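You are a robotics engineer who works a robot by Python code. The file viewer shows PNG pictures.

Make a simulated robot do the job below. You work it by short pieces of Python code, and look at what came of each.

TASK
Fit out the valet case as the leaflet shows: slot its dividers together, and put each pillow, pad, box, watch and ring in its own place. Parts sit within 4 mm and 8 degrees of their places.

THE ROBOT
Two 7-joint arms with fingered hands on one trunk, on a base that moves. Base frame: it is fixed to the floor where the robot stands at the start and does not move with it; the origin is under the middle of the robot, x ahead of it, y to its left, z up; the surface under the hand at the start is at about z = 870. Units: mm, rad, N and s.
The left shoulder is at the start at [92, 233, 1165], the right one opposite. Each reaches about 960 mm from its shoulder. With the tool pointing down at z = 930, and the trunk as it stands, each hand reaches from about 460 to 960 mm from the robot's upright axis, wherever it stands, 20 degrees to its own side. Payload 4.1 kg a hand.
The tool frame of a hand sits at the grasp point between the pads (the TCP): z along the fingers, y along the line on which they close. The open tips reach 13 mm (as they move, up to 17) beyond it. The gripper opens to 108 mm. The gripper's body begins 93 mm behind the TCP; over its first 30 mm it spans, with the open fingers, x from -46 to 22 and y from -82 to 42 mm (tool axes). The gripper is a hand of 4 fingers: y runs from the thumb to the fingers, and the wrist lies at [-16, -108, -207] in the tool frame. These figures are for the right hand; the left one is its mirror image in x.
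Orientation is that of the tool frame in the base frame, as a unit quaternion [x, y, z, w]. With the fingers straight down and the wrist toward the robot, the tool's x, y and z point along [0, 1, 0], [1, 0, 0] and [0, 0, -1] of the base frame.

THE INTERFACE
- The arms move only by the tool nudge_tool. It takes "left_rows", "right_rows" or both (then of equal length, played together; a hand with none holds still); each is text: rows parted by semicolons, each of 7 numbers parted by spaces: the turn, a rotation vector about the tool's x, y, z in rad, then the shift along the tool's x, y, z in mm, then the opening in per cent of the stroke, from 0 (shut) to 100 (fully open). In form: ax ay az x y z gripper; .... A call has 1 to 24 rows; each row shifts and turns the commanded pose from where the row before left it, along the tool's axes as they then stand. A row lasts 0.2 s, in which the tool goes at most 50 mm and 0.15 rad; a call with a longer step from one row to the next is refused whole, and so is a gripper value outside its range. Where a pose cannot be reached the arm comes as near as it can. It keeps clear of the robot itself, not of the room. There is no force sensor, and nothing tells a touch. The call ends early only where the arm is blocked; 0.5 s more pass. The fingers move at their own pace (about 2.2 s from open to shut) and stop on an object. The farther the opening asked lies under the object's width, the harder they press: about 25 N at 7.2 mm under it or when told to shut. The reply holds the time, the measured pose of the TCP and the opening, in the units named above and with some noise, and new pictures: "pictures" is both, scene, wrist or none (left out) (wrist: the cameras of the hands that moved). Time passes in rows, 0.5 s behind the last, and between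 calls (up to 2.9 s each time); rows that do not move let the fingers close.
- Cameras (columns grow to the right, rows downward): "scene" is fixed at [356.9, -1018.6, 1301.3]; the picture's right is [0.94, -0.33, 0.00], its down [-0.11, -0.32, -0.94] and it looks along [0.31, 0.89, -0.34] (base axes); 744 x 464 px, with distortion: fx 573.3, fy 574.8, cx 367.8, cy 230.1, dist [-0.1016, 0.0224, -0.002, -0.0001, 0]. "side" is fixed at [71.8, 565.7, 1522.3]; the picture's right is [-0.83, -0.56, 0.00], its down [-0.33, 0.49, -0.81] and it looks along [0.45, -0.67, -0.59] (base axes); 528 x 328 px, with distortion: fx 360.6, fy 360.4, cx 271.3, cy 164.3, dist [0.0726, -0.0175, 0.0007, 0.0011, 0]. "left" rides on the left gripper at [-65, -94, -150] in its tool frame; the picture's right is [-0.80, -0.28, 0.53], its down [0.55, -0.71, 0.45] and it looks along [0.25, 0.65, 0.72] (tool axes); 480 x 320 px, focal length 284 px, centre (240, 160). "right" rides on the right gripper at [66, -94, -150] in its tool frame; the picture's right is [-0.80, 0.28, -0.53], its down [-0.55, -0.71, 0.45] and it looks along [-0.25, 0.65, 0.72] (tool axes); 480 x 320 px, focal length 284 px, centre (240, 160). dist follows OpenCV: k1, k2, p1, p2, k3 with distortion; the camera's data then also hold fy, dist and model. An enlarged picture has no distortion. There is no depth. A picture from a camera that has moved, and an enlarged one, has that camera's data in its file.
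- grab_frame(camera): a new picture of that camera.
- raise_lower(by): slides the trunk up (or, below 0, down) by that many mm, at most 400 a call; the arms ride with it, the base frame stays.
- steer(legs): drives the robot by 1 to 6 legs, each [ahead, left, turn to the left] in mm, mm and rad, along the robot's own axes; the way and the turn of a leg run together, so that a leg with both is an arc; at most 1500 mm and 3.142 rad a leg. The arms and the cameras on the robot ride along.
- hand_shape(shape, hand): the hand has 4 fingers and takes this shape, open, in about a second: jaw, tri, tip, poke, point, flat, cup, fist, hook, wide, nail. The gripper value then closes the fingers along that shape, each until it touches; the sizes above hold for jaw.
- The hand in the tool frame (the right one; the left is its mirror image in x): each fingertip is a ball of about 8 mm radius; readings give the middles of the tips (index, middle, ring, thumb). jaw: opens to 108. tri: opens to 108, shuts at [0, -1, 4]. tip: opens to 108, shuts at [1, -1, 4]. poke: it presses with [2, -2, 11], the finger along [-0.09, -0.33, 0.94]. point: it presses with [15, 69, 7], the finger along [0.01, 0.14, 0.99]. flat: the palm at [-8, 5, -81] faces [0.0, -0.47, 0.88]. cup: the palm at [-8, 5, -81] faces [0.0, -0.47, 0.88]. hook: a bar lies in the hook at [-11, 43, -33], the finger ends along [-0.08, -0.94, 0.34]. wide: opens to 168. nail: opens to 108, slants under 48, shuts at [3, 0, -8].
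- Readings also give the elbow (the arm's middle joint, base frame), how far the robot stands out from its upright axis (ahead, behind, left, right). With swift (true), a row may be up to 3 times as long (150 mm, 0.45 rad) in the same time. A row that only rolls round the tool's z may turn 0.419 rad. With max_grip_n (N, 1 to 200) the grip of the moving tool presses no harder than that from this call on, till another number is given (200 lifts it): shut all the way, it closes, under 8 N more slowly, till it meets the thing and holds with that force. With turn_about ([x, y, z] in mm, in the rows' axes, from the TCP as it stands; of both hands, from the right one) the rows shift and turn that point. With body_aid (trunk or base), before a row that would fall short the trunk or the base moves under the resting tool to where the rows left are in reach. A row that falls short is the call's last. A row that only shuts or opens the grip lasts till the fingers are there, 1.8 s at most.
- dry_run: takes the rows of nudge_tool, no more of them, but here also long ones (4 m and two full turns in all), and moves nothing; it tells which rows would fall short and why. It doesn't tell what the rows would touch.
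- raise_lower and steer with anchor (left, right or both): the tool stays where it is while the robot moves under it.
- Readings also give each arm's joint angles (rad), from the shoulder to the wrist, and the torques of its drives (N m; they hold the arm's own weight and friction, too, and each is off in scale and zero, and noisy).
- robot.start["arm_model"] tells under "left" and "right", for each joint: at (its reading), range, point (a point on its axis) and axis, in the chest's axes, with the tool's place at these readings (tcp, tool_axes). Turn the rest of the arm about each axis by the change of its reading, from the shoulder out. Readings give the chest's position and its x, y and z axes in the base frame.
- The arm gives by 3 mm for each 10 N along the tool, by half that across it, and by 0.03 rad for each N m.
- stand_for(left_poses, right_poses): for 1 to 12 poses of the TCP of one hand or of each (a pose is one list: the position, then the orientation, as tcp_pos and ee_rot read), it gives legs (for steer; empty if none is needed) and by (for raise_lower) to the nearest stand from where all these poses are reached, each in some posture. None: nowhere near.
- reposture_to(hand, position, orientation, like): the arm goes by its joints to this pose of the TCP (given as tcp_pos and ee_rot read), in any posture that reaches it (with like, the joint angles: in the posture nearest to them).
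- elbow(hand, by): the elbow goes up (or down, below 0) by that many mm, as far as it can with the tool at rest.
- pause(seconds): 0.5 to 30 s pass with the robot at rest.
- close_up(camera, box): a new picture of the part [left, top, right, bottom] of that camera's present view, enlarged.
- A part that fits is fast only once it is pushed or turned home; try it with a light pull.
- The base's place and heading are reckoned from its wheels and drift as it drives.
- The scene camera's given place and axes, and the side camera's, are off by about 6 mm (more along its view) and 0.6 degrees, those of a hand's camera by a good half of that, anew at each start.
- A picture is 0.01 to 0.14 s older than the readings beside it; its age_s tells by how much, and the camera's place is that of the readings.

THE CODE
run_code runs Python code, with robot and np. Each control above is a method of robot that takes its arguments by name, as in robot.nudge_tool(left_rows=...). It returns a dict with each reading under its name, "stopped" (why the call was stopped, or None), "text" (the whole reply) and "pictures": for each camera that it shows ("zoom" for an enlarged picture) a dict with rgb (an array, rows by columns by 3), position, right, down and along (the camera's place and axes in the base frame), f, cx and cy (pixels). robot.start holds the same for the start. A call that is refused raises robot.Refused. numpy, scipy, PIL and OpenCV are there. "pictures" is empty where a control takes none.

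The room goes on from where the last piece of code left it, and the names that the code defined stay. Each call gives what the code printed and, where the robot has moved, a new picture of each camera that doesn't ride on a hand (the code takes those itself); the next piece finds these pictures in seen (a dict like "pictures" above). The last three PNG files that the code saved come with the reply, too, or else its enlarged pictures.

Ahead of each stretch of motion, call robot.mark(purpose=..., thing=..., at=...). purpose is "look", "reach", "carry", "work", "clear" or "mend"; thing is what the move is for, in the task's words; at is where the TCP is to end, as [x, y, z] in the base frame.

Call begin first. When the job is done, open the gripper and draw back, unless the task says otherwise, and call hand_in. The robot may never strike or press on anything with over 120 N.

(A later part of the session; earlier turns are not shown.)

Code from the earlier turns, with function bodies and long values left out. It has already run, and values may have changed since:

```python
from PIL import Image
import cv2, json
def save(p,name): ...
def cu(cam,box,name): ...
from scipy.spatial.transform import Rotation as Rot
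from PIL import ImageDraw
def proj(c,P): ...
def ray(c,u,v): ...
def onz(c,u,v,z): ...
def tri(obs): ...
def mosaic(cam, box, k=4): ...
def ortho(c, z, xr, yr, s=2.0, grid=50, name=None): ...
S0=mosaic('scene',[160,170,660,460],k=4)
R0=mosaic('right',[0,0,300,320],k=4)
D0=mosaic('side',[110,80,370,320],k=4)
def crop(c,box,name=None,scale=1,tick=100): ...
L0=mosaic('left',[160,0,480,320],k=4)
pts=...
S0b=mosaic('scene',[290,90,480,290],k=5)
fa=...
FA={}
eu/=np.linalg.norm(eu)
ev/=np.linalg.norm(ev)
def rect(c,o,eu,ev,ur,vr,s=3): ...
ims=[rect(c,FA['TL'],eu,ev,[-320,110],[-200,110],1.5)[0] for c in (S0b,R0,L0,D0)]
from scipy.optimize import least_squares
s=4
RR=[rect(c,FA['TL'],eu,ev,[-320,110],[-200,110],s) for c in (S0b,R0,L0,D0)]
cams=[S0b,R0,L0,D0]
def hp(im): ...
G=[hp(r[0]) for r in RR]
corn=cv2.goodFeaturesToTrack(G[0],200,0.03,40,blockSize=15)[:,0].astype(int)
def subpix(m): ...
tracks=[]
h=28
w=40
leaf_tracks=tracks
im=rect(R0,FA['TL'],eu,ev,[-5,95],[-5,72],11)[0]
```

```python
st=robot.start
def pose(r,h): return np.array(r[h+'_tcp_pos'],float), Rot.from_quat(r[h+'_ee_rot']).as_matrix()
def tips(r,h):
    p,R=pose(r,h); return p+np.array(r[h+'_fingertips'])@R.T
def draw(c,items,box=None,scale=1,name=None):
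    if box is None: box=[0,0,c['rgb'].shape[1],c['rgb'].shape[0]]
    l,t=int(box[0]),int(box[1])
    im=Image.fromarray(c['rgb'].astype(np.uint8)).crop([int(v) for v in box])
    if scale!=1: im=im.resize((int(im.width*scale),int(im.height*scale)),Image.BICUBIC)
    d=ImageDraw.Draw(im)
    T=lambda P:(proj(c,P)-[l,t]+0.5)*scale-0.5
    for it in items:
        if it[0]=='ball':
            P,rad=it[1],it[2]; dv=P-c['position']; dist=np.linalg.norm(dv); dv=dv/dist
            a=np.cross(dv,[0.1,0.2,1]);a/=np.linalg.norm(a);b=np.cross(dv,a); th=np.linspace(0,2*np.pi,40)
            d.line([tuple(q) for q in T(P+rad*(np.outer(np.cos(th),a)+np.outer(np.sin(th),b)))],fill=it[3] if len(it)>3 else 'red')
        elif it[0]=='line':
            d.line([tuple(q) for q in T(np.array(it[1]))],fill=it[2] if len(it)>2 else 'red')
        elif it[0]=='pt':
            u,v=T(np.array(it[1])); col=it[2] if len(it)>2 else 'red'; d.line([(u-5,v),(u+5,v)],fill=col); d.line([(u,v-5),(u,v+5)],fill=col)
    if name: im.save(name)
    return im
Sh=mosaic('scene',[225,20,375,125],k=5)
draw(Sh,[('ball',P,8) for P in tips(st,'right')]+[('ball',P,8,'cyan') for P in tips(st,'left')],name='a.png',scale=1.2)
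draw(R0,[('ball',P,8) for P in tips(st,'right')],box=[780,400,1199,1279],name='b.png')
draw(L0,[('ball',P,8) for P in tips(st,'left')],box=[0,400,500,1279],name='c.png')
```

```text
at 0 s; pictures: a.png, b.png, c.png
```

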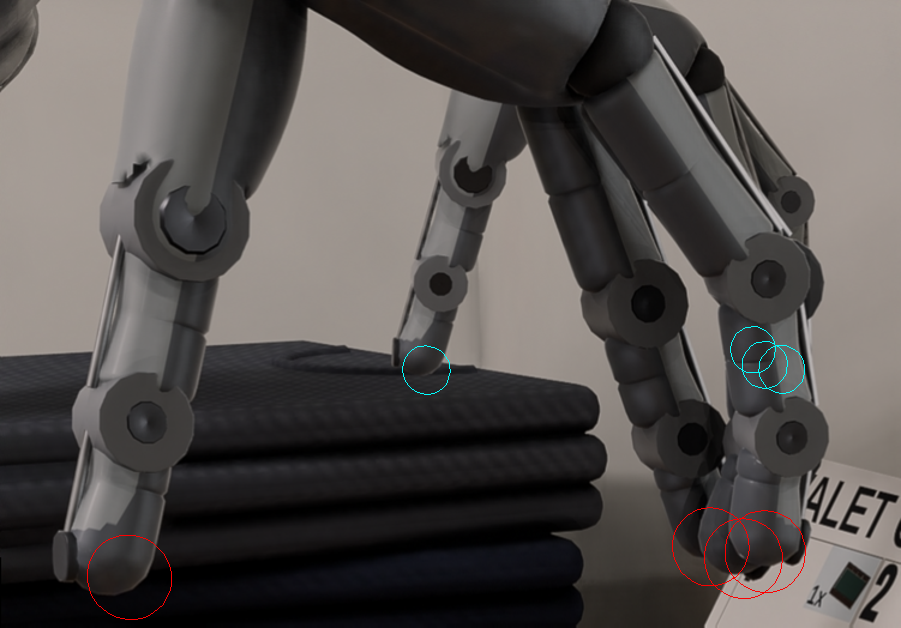

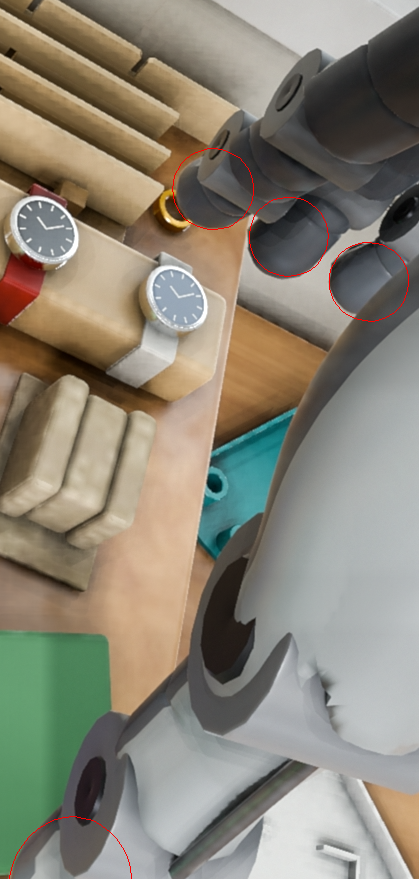

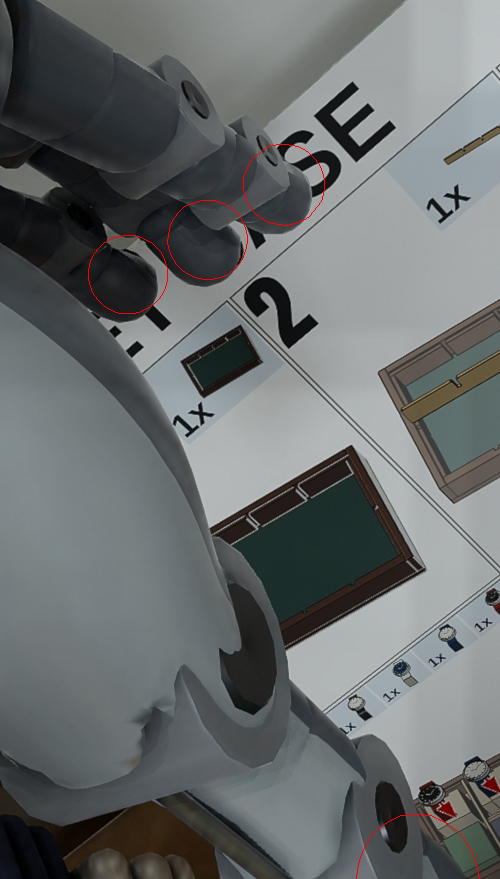

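```python
rs=[robot.grab_frame(camera='right') for i in range(6)]
print(rs[0].keys()); print(rs[0]['text'])
for r in rs: print(r.get('right_tcp_pos'),r.get('right_ee_rot'),r['pictures']['right']['position'],r['pictures']['right']['along'])
print(R0['position'],R0['along'],R0['right'],R0['down'])
p,R=pose(st,'right'); print(R.T@(R0['position']-p),R.T@R0['right'],R.T@R0['down'],R.T@R0['along'])
p,R=pose(st,'left'); print(R.T@(L0['position']-p),R.T@L0['right'],R.T@L0['down'],R.T@L0['along'])
print([m for m in dir(robot) if not m.startswith('_')])
```

```text
dict_keys(['stopped', 'text', 'taken', 'pictures'])
taken
None None [ 405.4 -290.7 1353.6] [ 0.6485 -0.2495 -0.7192]
None None [ 405.4 -290.7 1353.6] [ 0.6485 -0.2495 -0.7192]
None None [ 405.4 -290.7 1353.6] [ 0.6485 -0.2495 -0.7192]
None None [ 405.4 -290.7 1353.6] [ 0.6485 -0.2495 -0.7192]
None None [ 405.4 -290.7 1353.6] [ 0.6485 -0.2495 -0.7192]
None None [ 405.4 -290.7 1353.6] [ 0.6485 -0.2495 -0.7192]
[ 405.4 -290.7 1353.6] [ 0.6485 -0.2495 -0.7192] [ 0.2841 -0.7971  0.5329] [-0.7062 -0.5499 -0.446 ]
[  65.5524655   -93.00773677 -148.81547355] [-0.79599115  0.28297414 -0.53515172] [-0.55015987 -0.70697743  0.44444515] [-0.25244843  0.64814527  0.71849053]
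[ -64.78942062  -93.81057938 -148.85924953] [-0.79974984 -0.28225016  0.52976909] [ 0.54626848 -0.70806848  0.44737506] [0.24888045 0.64721955 0.72053802]
['Refused', 'start']
at 0 s; pictures: none, as the robot has not moved
```

```python
for c,n in ((S0,'scene'),(S0b,'scene'),(Sh,'scene'),(R0,'right'),(L0,'left'),(D0,'side')): c['cam']=n
def corr(c,x):
    # x: 3 shift (cam axes, mm), 3 rot (cam axes, rad)
    A=np.stack([c['right'],c['down'],c['along']],1); U,_,Vt=np.linalg.svd(A); A=U@Vt
    A2=A@Rot.from_rotvec(x[3:]).as_matrix()
    o=dict(c); o['position']=c['position']+A@x[:3]; o['right'],o['down'],o['along']=A2.T; return o
names=['scene','side','right','left']
pts2=dict(pts); pts2.pop('longL'); pts2.pop('longR'); pts2.pop('caseFR')
fixed=[(Sh,108/1.2,553/1.2,tips(st,'right')[3],4),(Sh,764/1.2,530/1.2,tips(st,'right')[2],5),(Sh,421/1.2,351/1.2,tips(st,'left')[3],3),
 (R0,780+211,400+189,tips(st,'right')[0],4),(R0,780+288,400+238,tips(st,'right')[1],4),(R0,780+368,400+282,tips(st,'right')[2],4),
 (L0,274,400+194,tips(st,'left')[0],4),(L0,202,400+247,tips(st,'left')[1],4),(L0,120,400+282,tips(st,'left')[2],4)]
def ba(ret=False):
    def res(x,ret=False):
        X={n:x[6*i:6*i+6] for i,n in enumerate(names)}
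        cc={}
        def C(c):
            if id(c) not in cc: cc[id(c)]=corr(c,X[c['cam']])
            return cc[id(c)]
        out=[]
        for n in names:
            sg=[4,4,7,.007,.007,.007] if n in('scene','side') else [2.2,2.2,3.5,.004,.004,.004]
            out+=list(X[n]/sg)
        def trk(t,sig):
            ob=[(C(c),u,v) for c,u,v in t]; P,_=tri(ob)
            for c,u,v in ob: out.extend((proj(c,P)-[u,v])/sig)
            return P
        LP=np.array([trk(t,1.0) for t in leaf_tracks[::2]])
        m=LP.mean(0); n_=np.linalg.svd(LP-m)[2][2]; n_*=np.sign(n_[2]); out.extend((LP-m)@n_/0.5)
        PP={k:trk(t,1.5) for k,t in pts2.items()}
        for g in (['wB','wK','wR','wW'],['p2n','p2f','p1n','p1f']):
            z=np.array([PP[k][2] for k in g]); out.extend((z-z.mean())/0.3)
        for c,u,v,P,sg in fixed: out.extend((proj(C(c),P)-[u,v])/sg)
        if ret: return X,PP,np.array(out),LP
        return np.array(out)
    sol=least_squares(res,np.zeros(24),x_scale=np.tile([1,1,1,.002,.002,.002],4),loss='soft_l1')
    return res(sol.x,True)
CAL,PP,o,LP=ba()
for n in names: print(n,CAL[n][:3].round(1),np.degrees(CAL[n][3:]).round(2))
for k,P in PP.items(): print(k,P.round(1),tri([(corr(c,CAL[c['cam']]),u,v) for c,u,v in pts2[k]])[1])
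print(o[-18:].round(1), np.sqrt((o**2).mean()))
```

```text
scene [-0.3 -2.1 20.4] [-0.16  0.05 -0.27]
side [-2.6  0.5  6.1] [0.01 0.33 0.19]
right [-0.8  0.2 -0.4] [0.07 0.31 0.01]
left [ 2.1 -1.6  2.8] [-0.07 -0.25  0.12]
wB [ 728.  -221.2  925.9] [0.3, 0.3, 0.3]
wK [ 739.1 -297.6  925.8] [0.3, 0.4, 0.3]
wR [ 750.5 -373.9  925.3] [0.5, 0.6, 0.2]
wW [ 761.6 -451.1  925. ] [0.4, 0.7, 0.5]
p2n [ 527.9 -377.3  923.9] [0.5, 0.8, 0.5]
p2f [ 570.5 -371.2  924. ] [0.2, 0.7, 0.5]
p1f [ 541.  -164.8  923.5] [0.4, 0.5, 0.3]
p1n [ 497.5 -171.   924. ] [0.1, 0.1]
ring [ 468.3 -345.5  880.5] [0.5, 0.6, 0.4]
caseNR [ 444.8 -110.5  923.4] [0.8, 0.8]
[-0.1  0.2  0.1  0.2 -0.1 -0.7 -0.   0.1 -0.5 -0.2 -0.5  0.   0.8 -0.8
 -0.4 -0.1  0.1 -0. ] 1.0240893873255252
at 0 s; pictures: none, as the robot has not moved
```

```python
def K(c): return corr(c,CAL[c['cam']])
TH=np.radians(8.3); A_=np.array([np.cos(TH),np.sin(TH),0]); B_=np.array([-np.sin(TH),np.cos(TH),0]); Z_=np.array([0,0,1.])
def W(a,b,z): return a*A_+b*B_+z*Z_
def AB(P): P=np.asarray(P,float); return np.stack([P@A_,P@B_,P[...,2]],-1)
def orthoAB(c,z,ar,br,s=3.0,grid=20,name=None,lab=True):
    xs=np.arange(ar[1],ar[0],-1/s); ys=np.arange(br[1],br[0],-1/s)
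    X,Y=np.meshgrid(xs,ys,indexing='ij'); uv=proj(c,X[...,None]*A_+Y[...,None]*B_+z*Z_).astype(np.float32)
    im=Image.fromarray(cv2.remap(c['rgb'].astype(np.uint8),uv[...,0],uv[...,1],cv2.INTER_CUBIC))
    if grid:
        d=ImageDraw.Draw(im,'RGBA')
        for x in np.arange(np.ceil(ar[0]/grid)*grid,ar[1],grid):
            v=(ar[1]-x)*s; d.line([(0,v),(im.width,v)],fill=(0,255,255,50)); d.text((2,v-11),str(int(x)),fill=(255,255,0,255))
        for y in np.arange(np.ceil(br[0]/grid)*grid,br[1],grid):
            u=(br[1]-y)*s; d.line([(u,0),(u,im.height)],fill=(0,255,255,50)); d.text((u+2,2),str(int(y)),fill=(255,255,0,255))
    if name: im.save(name)
    return im
def bright(c,g=0.6):
    o=dict(c); o['rgb']=(255*(c['rgb']/255.)**g).astype(np.uint8); return o
for k,P in PP.items(): print(k,AB(P).round(1))
Sc=mosaic('scene',[190,190,365,295],k=6); Sc['cam']='scene'
Sd=mosaic('scene',[440,235,630,365],k=6); Sd['cam']='scene'
save(bright(Sc),'a.png'); save(Sd,'b.png')
orthoAB(bright(K(Sc)),923,[400,680],[-200,160],name='c.png')
```

```text
wB [ 688.4 -324.   925.9]
wK [ 688.4 -401.1  925.8]
wR [ 688.6 -478.4  925.3]
wW [ 688.5 -556.4  925. ]
p2n [ 467.9 -449.5  923.9]
p2f [ 510.9 -449.7  924. ]
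p1f [ 511.6 -241.2  923.5]
p1n [ 467.6 -241.   924. ]
ring [ 413.5 -409.5  880.5]
caseNR [ 424.2 -173.5  923.4]
at 0 s; pictures: a.png, b.png, c.png
```

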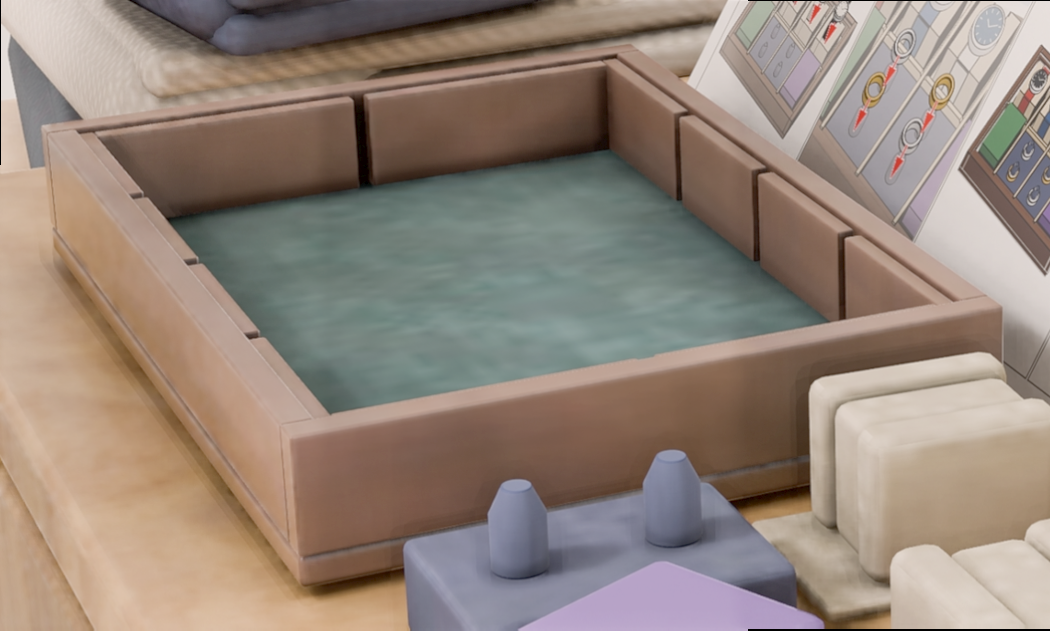

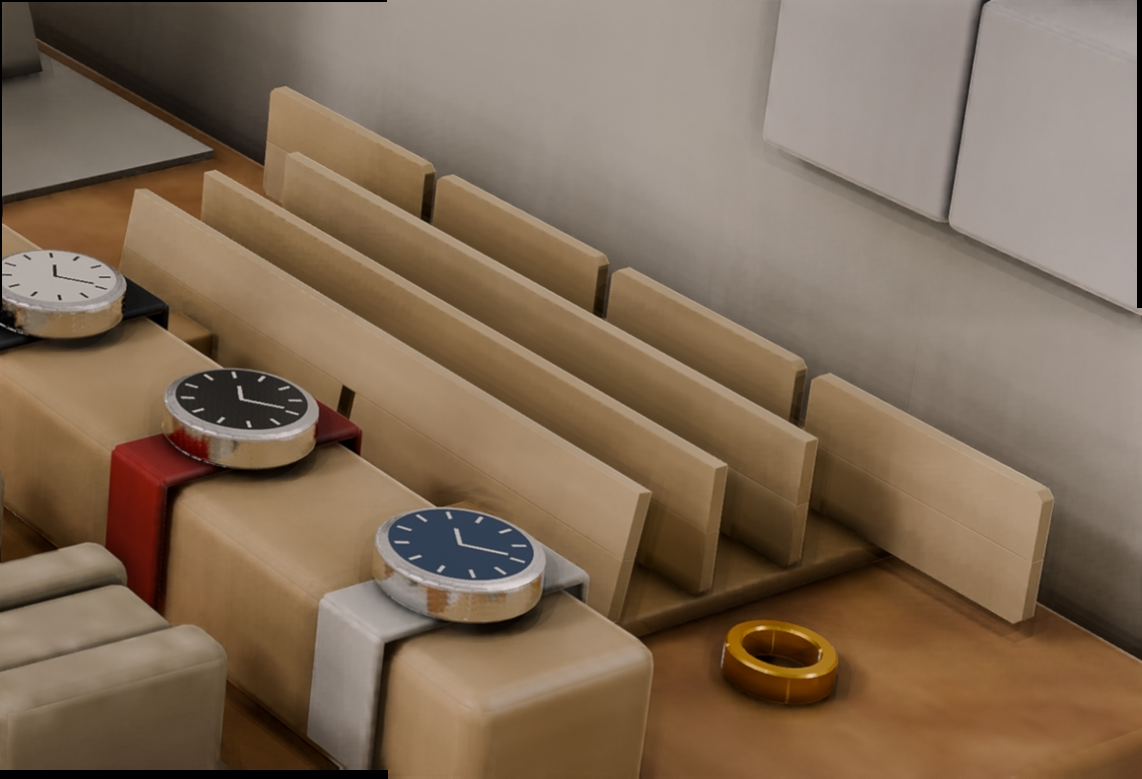

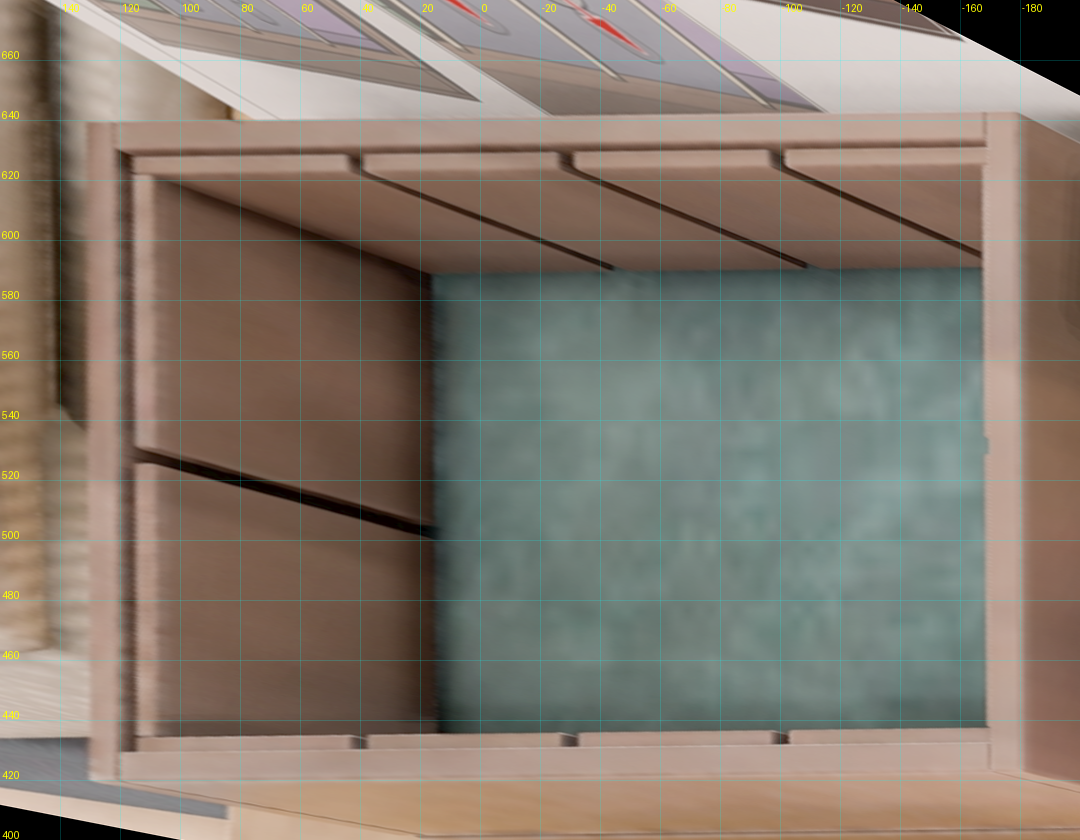

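```python
Rd=mosaic('right',[130,55,265,170],k=6); Rd['cam']='right'
Dd=mosaic('side',[195,85,290,145],k=6); Dd['cam']='side'
crop(Rd,[0,0,2000,2000],None).resize((int(Rd['rgb'].shape[1]*1.5),int(Rd['rgb'].shape[0]*1.5)),Image.BICUBIC)
draw(Rd,[],scale=1.5,name='a.png'); draw(Dd,[],scale=2,name='b.png')
print(Rd['rgb'].shape,Dd['rgb'].shape)
r=robot.grab_frame(camera='side'); Image.fromarray(r['pictures']['side']['rgb']).resize((1056,656),Image.BICUBIC).save('c.png')
```

```text
(689, 810, 3) (359, 569, 3)
at 0 s; pictures: a.png, b.png, c.png
```

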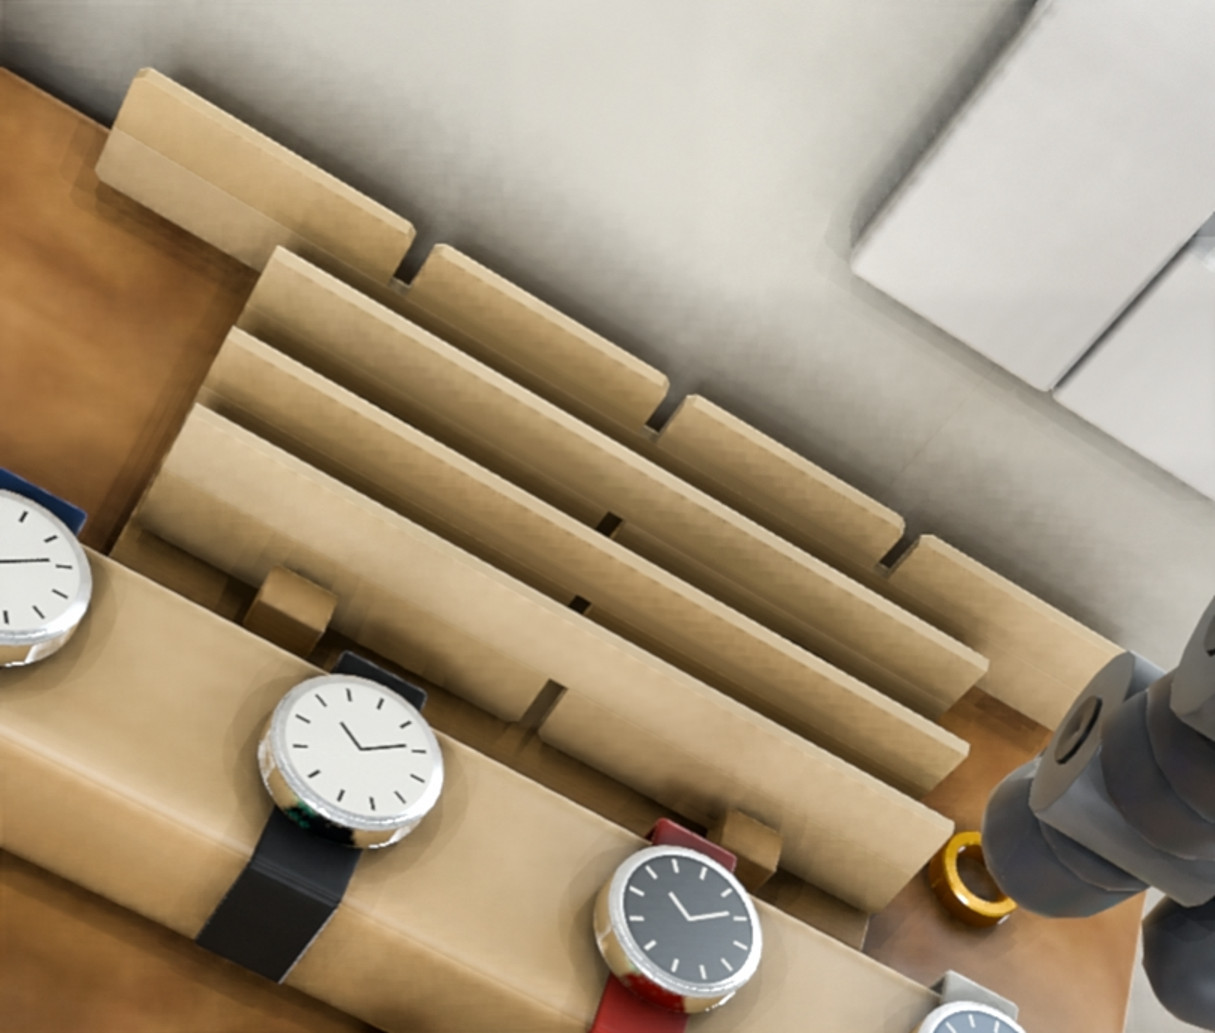

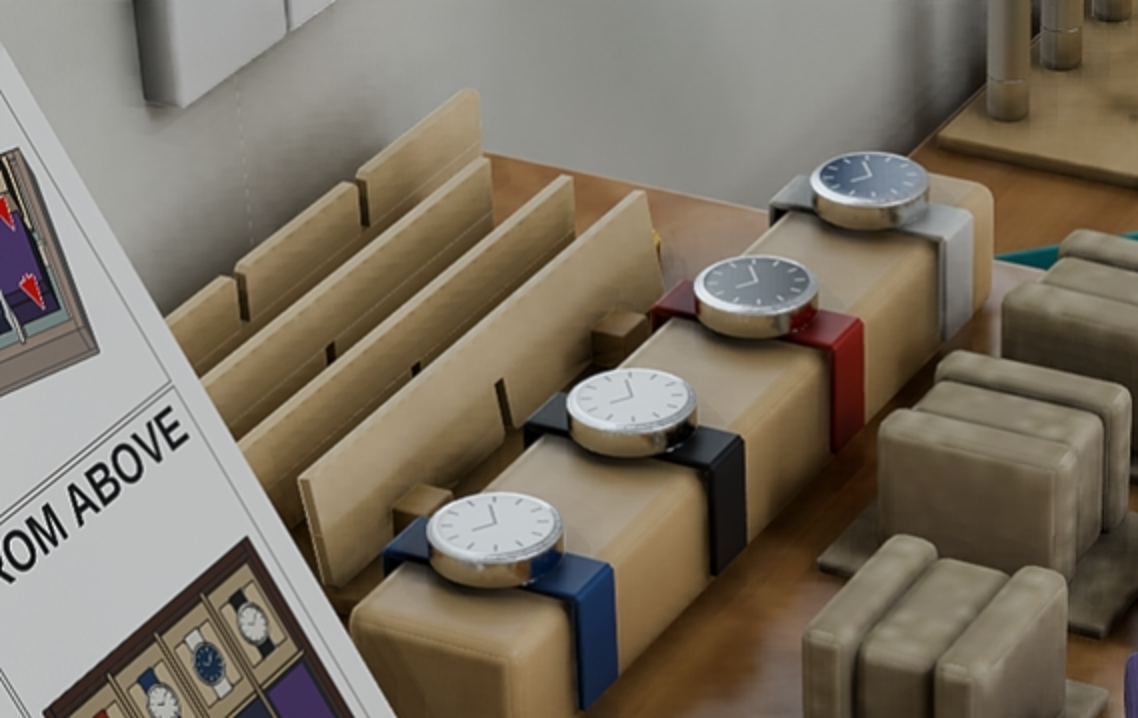

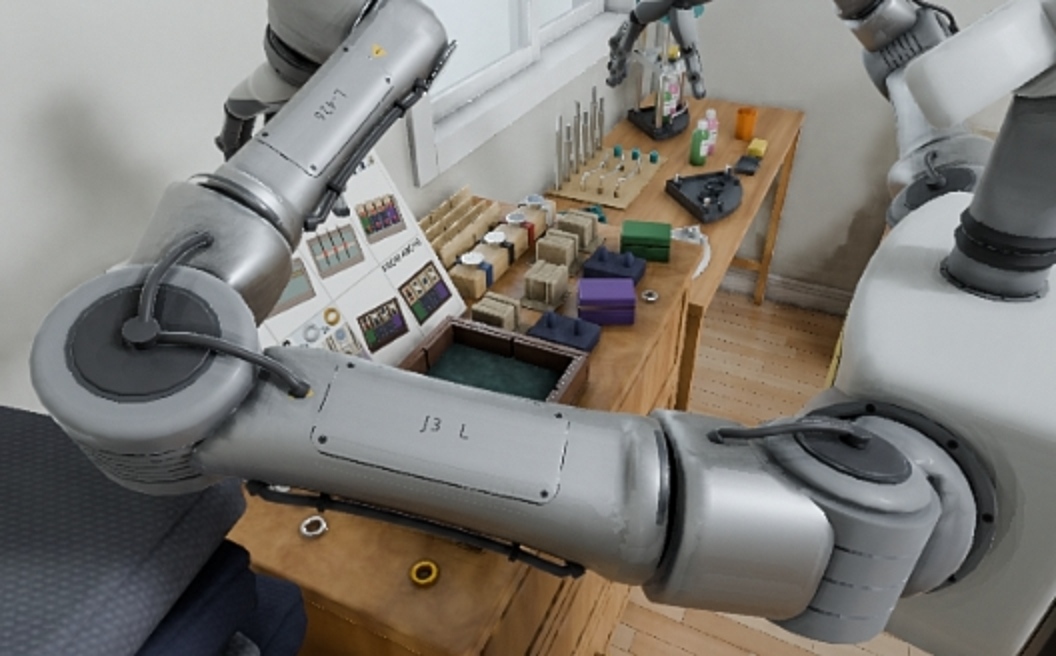

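```python
def T3(name,*obs):
    ob=[(K(c) if 'cam' in c else c,(u+0.5)/s-0.5,(v+0.5)/s-0.5) for c,u,v,s in obs]; P,e=tri(ob); print(name,AB(P).round(1),e); return P
T3('S1 TL',(Sd,141,189,1),(Rd,199,403,1.5),(Dd,303,477,2))
T3('S1 TR',(Sd,647,492,1),(Rd,953,825,1.5),(Dd,641,191,2))
T3('S2 TL',(Sd,210,172,1),(Rd,235,328,1.5))
T3('S2 TR',(Sd,722,466,1),(Rd,969,748,1.5),(Dd,566,176,2))
T3('S3 TL',(Sd,293,153,1),(Rd,280,248,1.5))
T3('S3 TR',(Sd,812,440,1),(Rd,988,664,1.5),(Dd,485,158,2))
T3('L TL',(Sd,281,87,1),(Rd,149,69,1.5))
T3('L TR',(Sd,1046,489,1),(Dd,466,90,2))
T3('L s1',(Sd,449,176,1),(Rd,443,245,1.5))
T3('L s2',(Sd,625,268,1),(Rd,695,396,1.5),(Dd,224,277,2))
T3('L s3',(Sd,826,375,1),(Rd,930,536,1.5),(Dd,345,183,2))
T3('S1 slot',(Sd,343,385,1),(Rd,550,679,1.5),(Dd,496,385,2))
T3('win',(Sd,764,140,1),(Rd,852,268,1.5),(Dd,183,107,2))
T3('win2',(Sd,948,221,1),(Rd,1051,392,1.5),(Dd,288,31,2))
T3('gold',(Sd,780,645,1),(Rd,975,875,1.5))
T3('peg',(Sd,213,332,1),(Rd,336,597,1.5),(Dd,422,485,2))
def ona(c,u,v,a):
    d=ray(c,u,v); return c['position']+d*(a-c['position']@A_)/(d@A_)
def onb(c,u,v,b):
    d=ray(c,u,v); return c['position']+d*(b-c['position']@B_)/(d@B_)
T3('case BR bottom',(R0,86,430,1),(R0,86,430,1),(S0,792,352,1))
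T3('green bottom',(S0,643,940,1),(D0,802,190,1))
T3('purple bottom',(S0,419,640,1),(R0,160,1146,1),(D0,828,326,1))
T3('dresser corner',(S0,1920,725,1),(R0,1027,612,1))
print('wall', AB(onb(K(Dd),146/2,100/2,-420)),AB(onb(K(Dd),183/2,107/2,-420)))
for nm,u,v in [('S1 BR',612,622),('S2 BR',700,592),('S3 BR',792,565)]: print(nm,AB(onb(K(Sd),u,v,-540)).round(1))
```

```text
S1 TL [ 761.1 -342.1  913.4] [0.6, 0.8, 0.2]
S1 TR [ 760.4 -541.3  913.2] [0.4, 0.6, 0.6]
S2 TL [ 786.5 -341.2  913.5] [0.7, 0.7]
S2 TR [ 786.  -540.3  913.4] [0.2, 0.1, 0.2]
S3 TL [ 816.3 -341.5  913.7] [0.5, 0.5]
S3 TR [ 815.5 -540.4  913.4] [0.2, 0.3, 0.3]
L TL [ 846.7 -297.8  913.2] [0.4, 0.4]
L TR [ 846.9 -583.3  912.9] [0.1, 0.1]
L s1 [ 847.2 -373.9  912.7] [0.3, 0.3]
L s2 [ 850.  -443.2  910.4] [1.3, 2.1, 1.6]
L s3 [ 850.  -514.6  910.3] [1.3, 2.2, 1.7]
S1 slot [ 755.4 -439.2  895.9] [0.2, 0.2, 0.2]
win [ 873.6 -462.3  952.4] [0.3, 0.2, 0.2]
win2 [ 873.9 -523.   952.8] [0.1, 0.2, 0.1]
gold [ 782.8 -566.4  877.9] [1.3, 1.3]
peg [ 752.  -388.2  889.4] [0.7, 0.5, 0.7]
case BR bottom [ 640.  -178.2  886. ] [1.5, 1.5, 2.9]
green bottom [ 462.  -503.1  867.3] [37.1, 37.1]
purple bottom [ 411.9 -331.2  873.8] [1.1, 1.5, 1.2]
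dresser corner [ 837.5 -630.9  870. ] [16.5, 16.5]
wall [ 856.08335518 -420.          975.91613145] [ 843.30361537 -420.          976.2264231 ]
S1 BR [ 756.3 -540.   878.1]
S2 BR [ 784.7 -540.   878.7]
S3 BR [ 815.6 -540.   878.1]
at 0 s; pictures: none, as the robot has not moved
```

```python
print('wall', AB(onb(K(Dd),146/2,100/2,-462)),AB(onb(K(Dd),183/2,107/2,-462)))
print('dresser back',AB(onz(K(Sd),1140,660,871)),AB(onz(K(Sd),37,38,871)),AB(onz(K(Rd),0,67/1.5,871)))
Sp=mosaic('scene',[245,240,500,435],k=6); Sp['cam']='scene'
print(Sp['rgb'].shape)
crop(bright(Sp,0.8),[0,0,1150,800],'a.png'); crop(bright(Sp,0.8),[300,380,1530,1170],'b.png')
Rp=mosaic('right',[0,95,255,320],k=5); Rp['cam']='right'
orthoAB(K(Rp),914,[400,740],[-600,-180],s=3,name='c.png')
```

```text
wall [ 886.46744366 -462.          952.34196449] [ 873.13223421 -462.          952.66574293]
dresser back [ 866.24380606 -602.16086777  871.        ] [ 867.45842019 -139.88911526  871.        ] [ 866.98499448 -265.00684035  871.        ]
(1165, 1540, 3)
at 0 s; pictures: a.png, b.png, c.png
```

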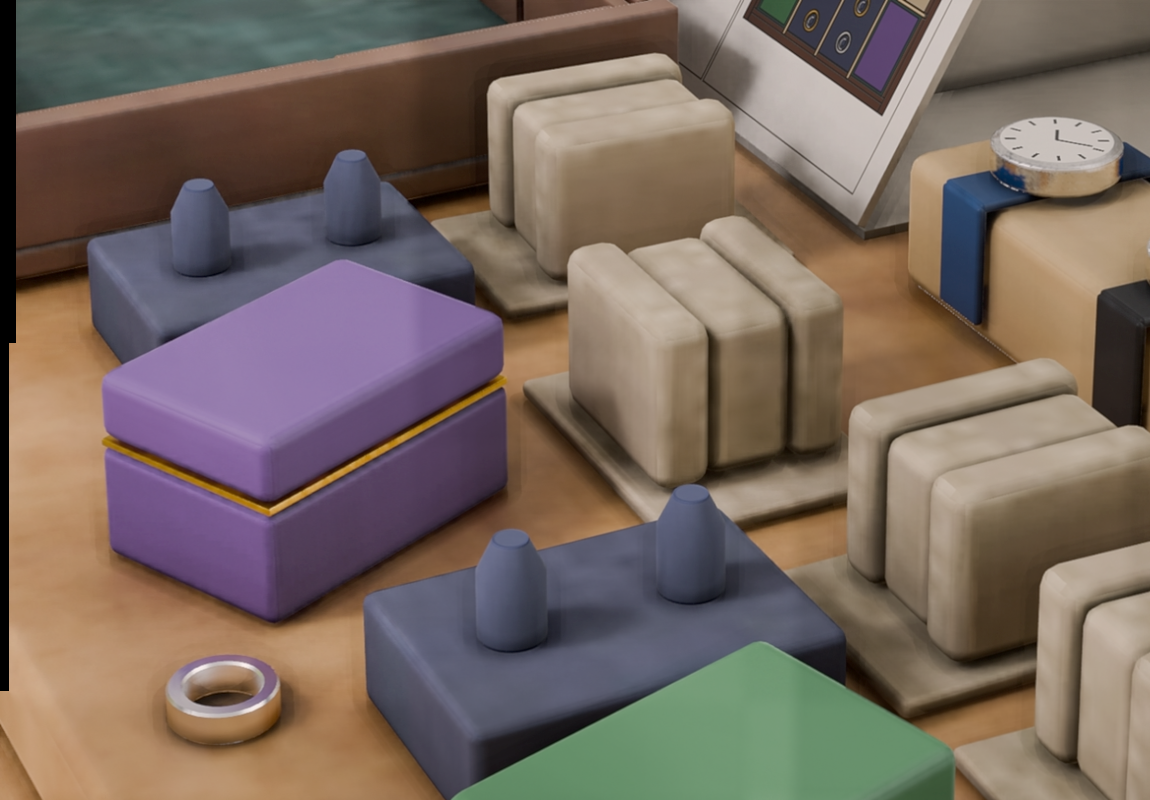

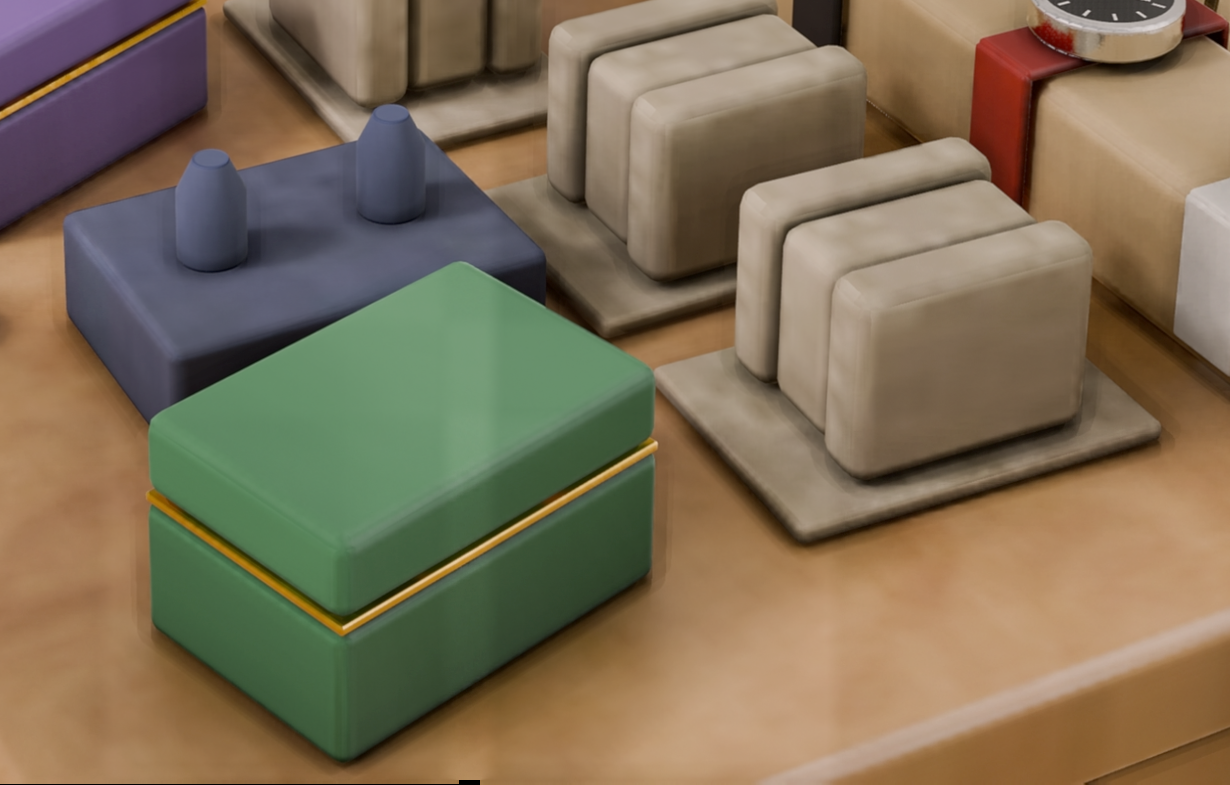

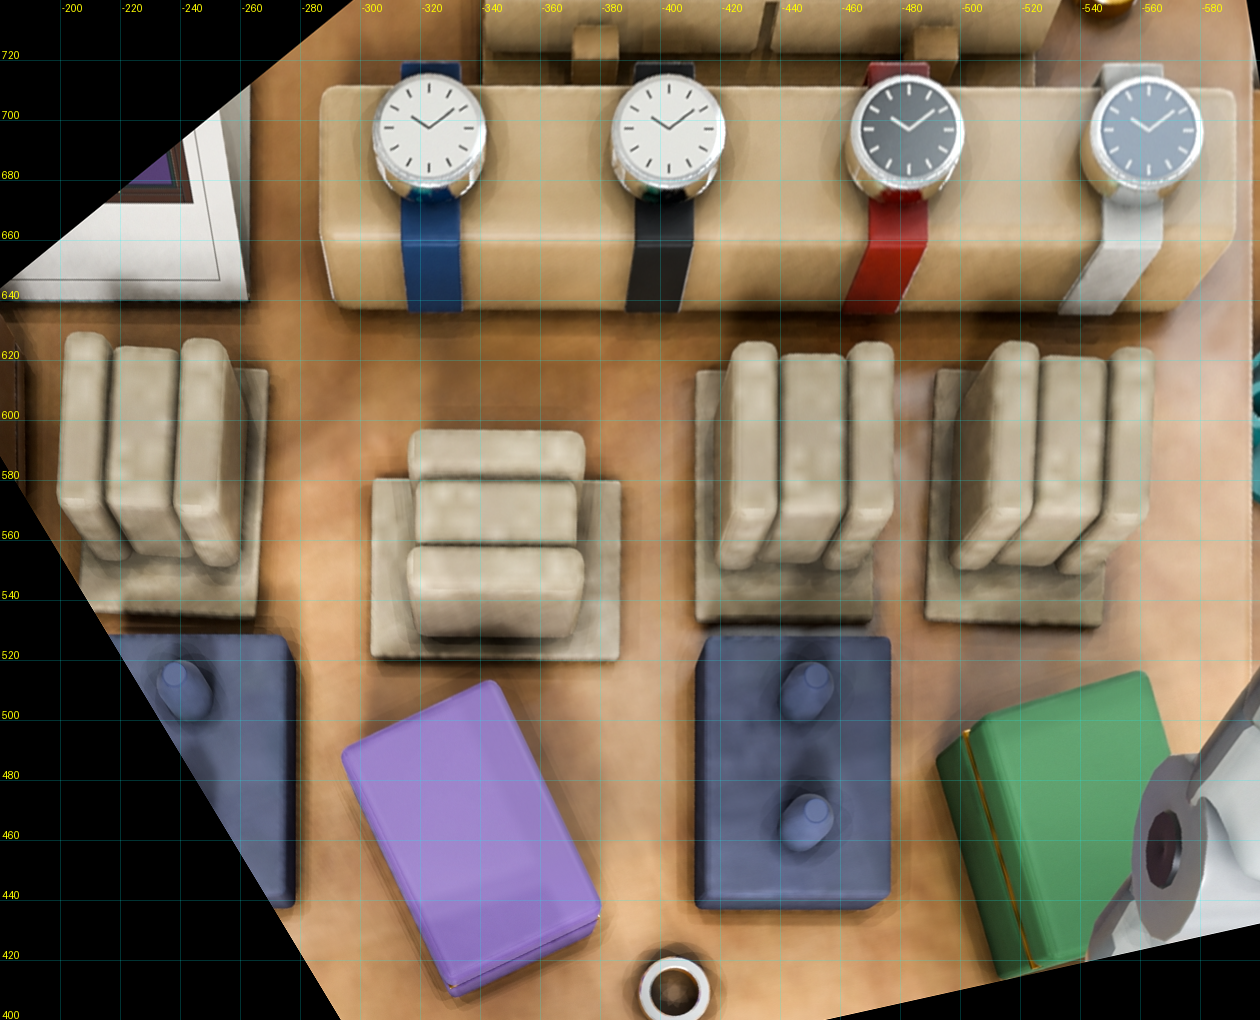

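```python
def Rz(t): return Rot.from_euler('z',t).as_matrix()
def boxw(c,R,lo,hi,col='red'):
    V=np.array([[x,y,z] for x in(lo[0],hi[0]) for y in (lo[1],hi[1]) for z in (lo[2],hi[2])])@R.T+c
    E=[(0,1),(2,3),(4,5),(6,7),(0,2),(1,3),(4,6),(5,7),(0,4),(1,5),(2,6),(3,7)]
    return [('line',[V[i],V[j]],col) for i,j in E]
def circ(c,R,r,z,col='red',o=(0,0)):
    th=np.linspace(0,2*np.pi,50); return [('line',np.stack([o[0]+r*np.cos(th),o[1]+r*np.sin(th),np.full(50,z)],1)@R.T+c,col)]
ZT=872
def pillow_w(c,R,col='red'):
    return boxw(c,R,[-46,-32.5,0],[46,32.5,4],col)+boxw(c,R,[-29,11,4],[29,27,46],col)+boxw(c,R,[-29,-27,4],[29,-11,46],col)
def pad_w(c,R,col='red'):
    o=boxw(c,R,[-47.5,-32.5,0],[47.5,32.5,28],col)
    for x in(-22,22): o+=circ(c,R,8,28,col,(x,0))+circ(c,R,8,43,col,(x,0))+circ(c,R,4,52,col,(x,0))
    return o
def box_w(c,R,col='red'): return boxw(c,R,[-42,-28,0],[42,28,48],col)
def watch_w(c,R,col='red'): # origin: dial top centre
    return circ(c,R,18.5,0,col)+circ(c,R,18.5,-10,col)+boxw(c,R,[-30.5,-10,-45],[30.5,10,-10],col)
def ring_w(c,R,col='red'): return circ(c,R,12.5,0,col)+circ(c,R,12.5,7,col)+circ(c,R,9,7,col)
def O(a,b,yaw,z=None): return (W(a,b,ZT if z is None else z),Rz(TH+np.radians(yaw)))
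OBJ={'pil1':O(598,-232,-2),'pil2':O(569,-346,90),'pil3':O(594,-447,0),'pil4':O(594,-533,-2),
'pad1':O(489.5,-241,0),'pad2':O(489.5,-449.6,0),'purple':O(458,-337,26),'green':O(463,-545,18),
'wB':O(688.4,-324,0,925.5),'wK':O(688.4,-401,0,925.5),'wR':O(688.5,-478.4,0,925.5),'wW':O(688.5,-556,0,925.5),'ringS1':O(413.5,-409.5,0),'ringG1':O(783,-566,0)}
def wires(keys=None):
    out=[]
    for k,(c,R) in OBJ.items():
        if keys and k not in keys: continue
        f=pillow_w if k.startswith('pil') else pad_w if k.startswith('pad') else watch_w if k[0]=='w' else ring_w if k.startswith('ring') else box_w
        out+=f(c,R)
    return out
draw(K(bright(Sp,0.8)),wires(),box=[50,0,1500,1165],name='a.png')
draw(K(Rp),wires(),name='b.png')
```

```text
at 0 s; pictures: a.png, b.png
```

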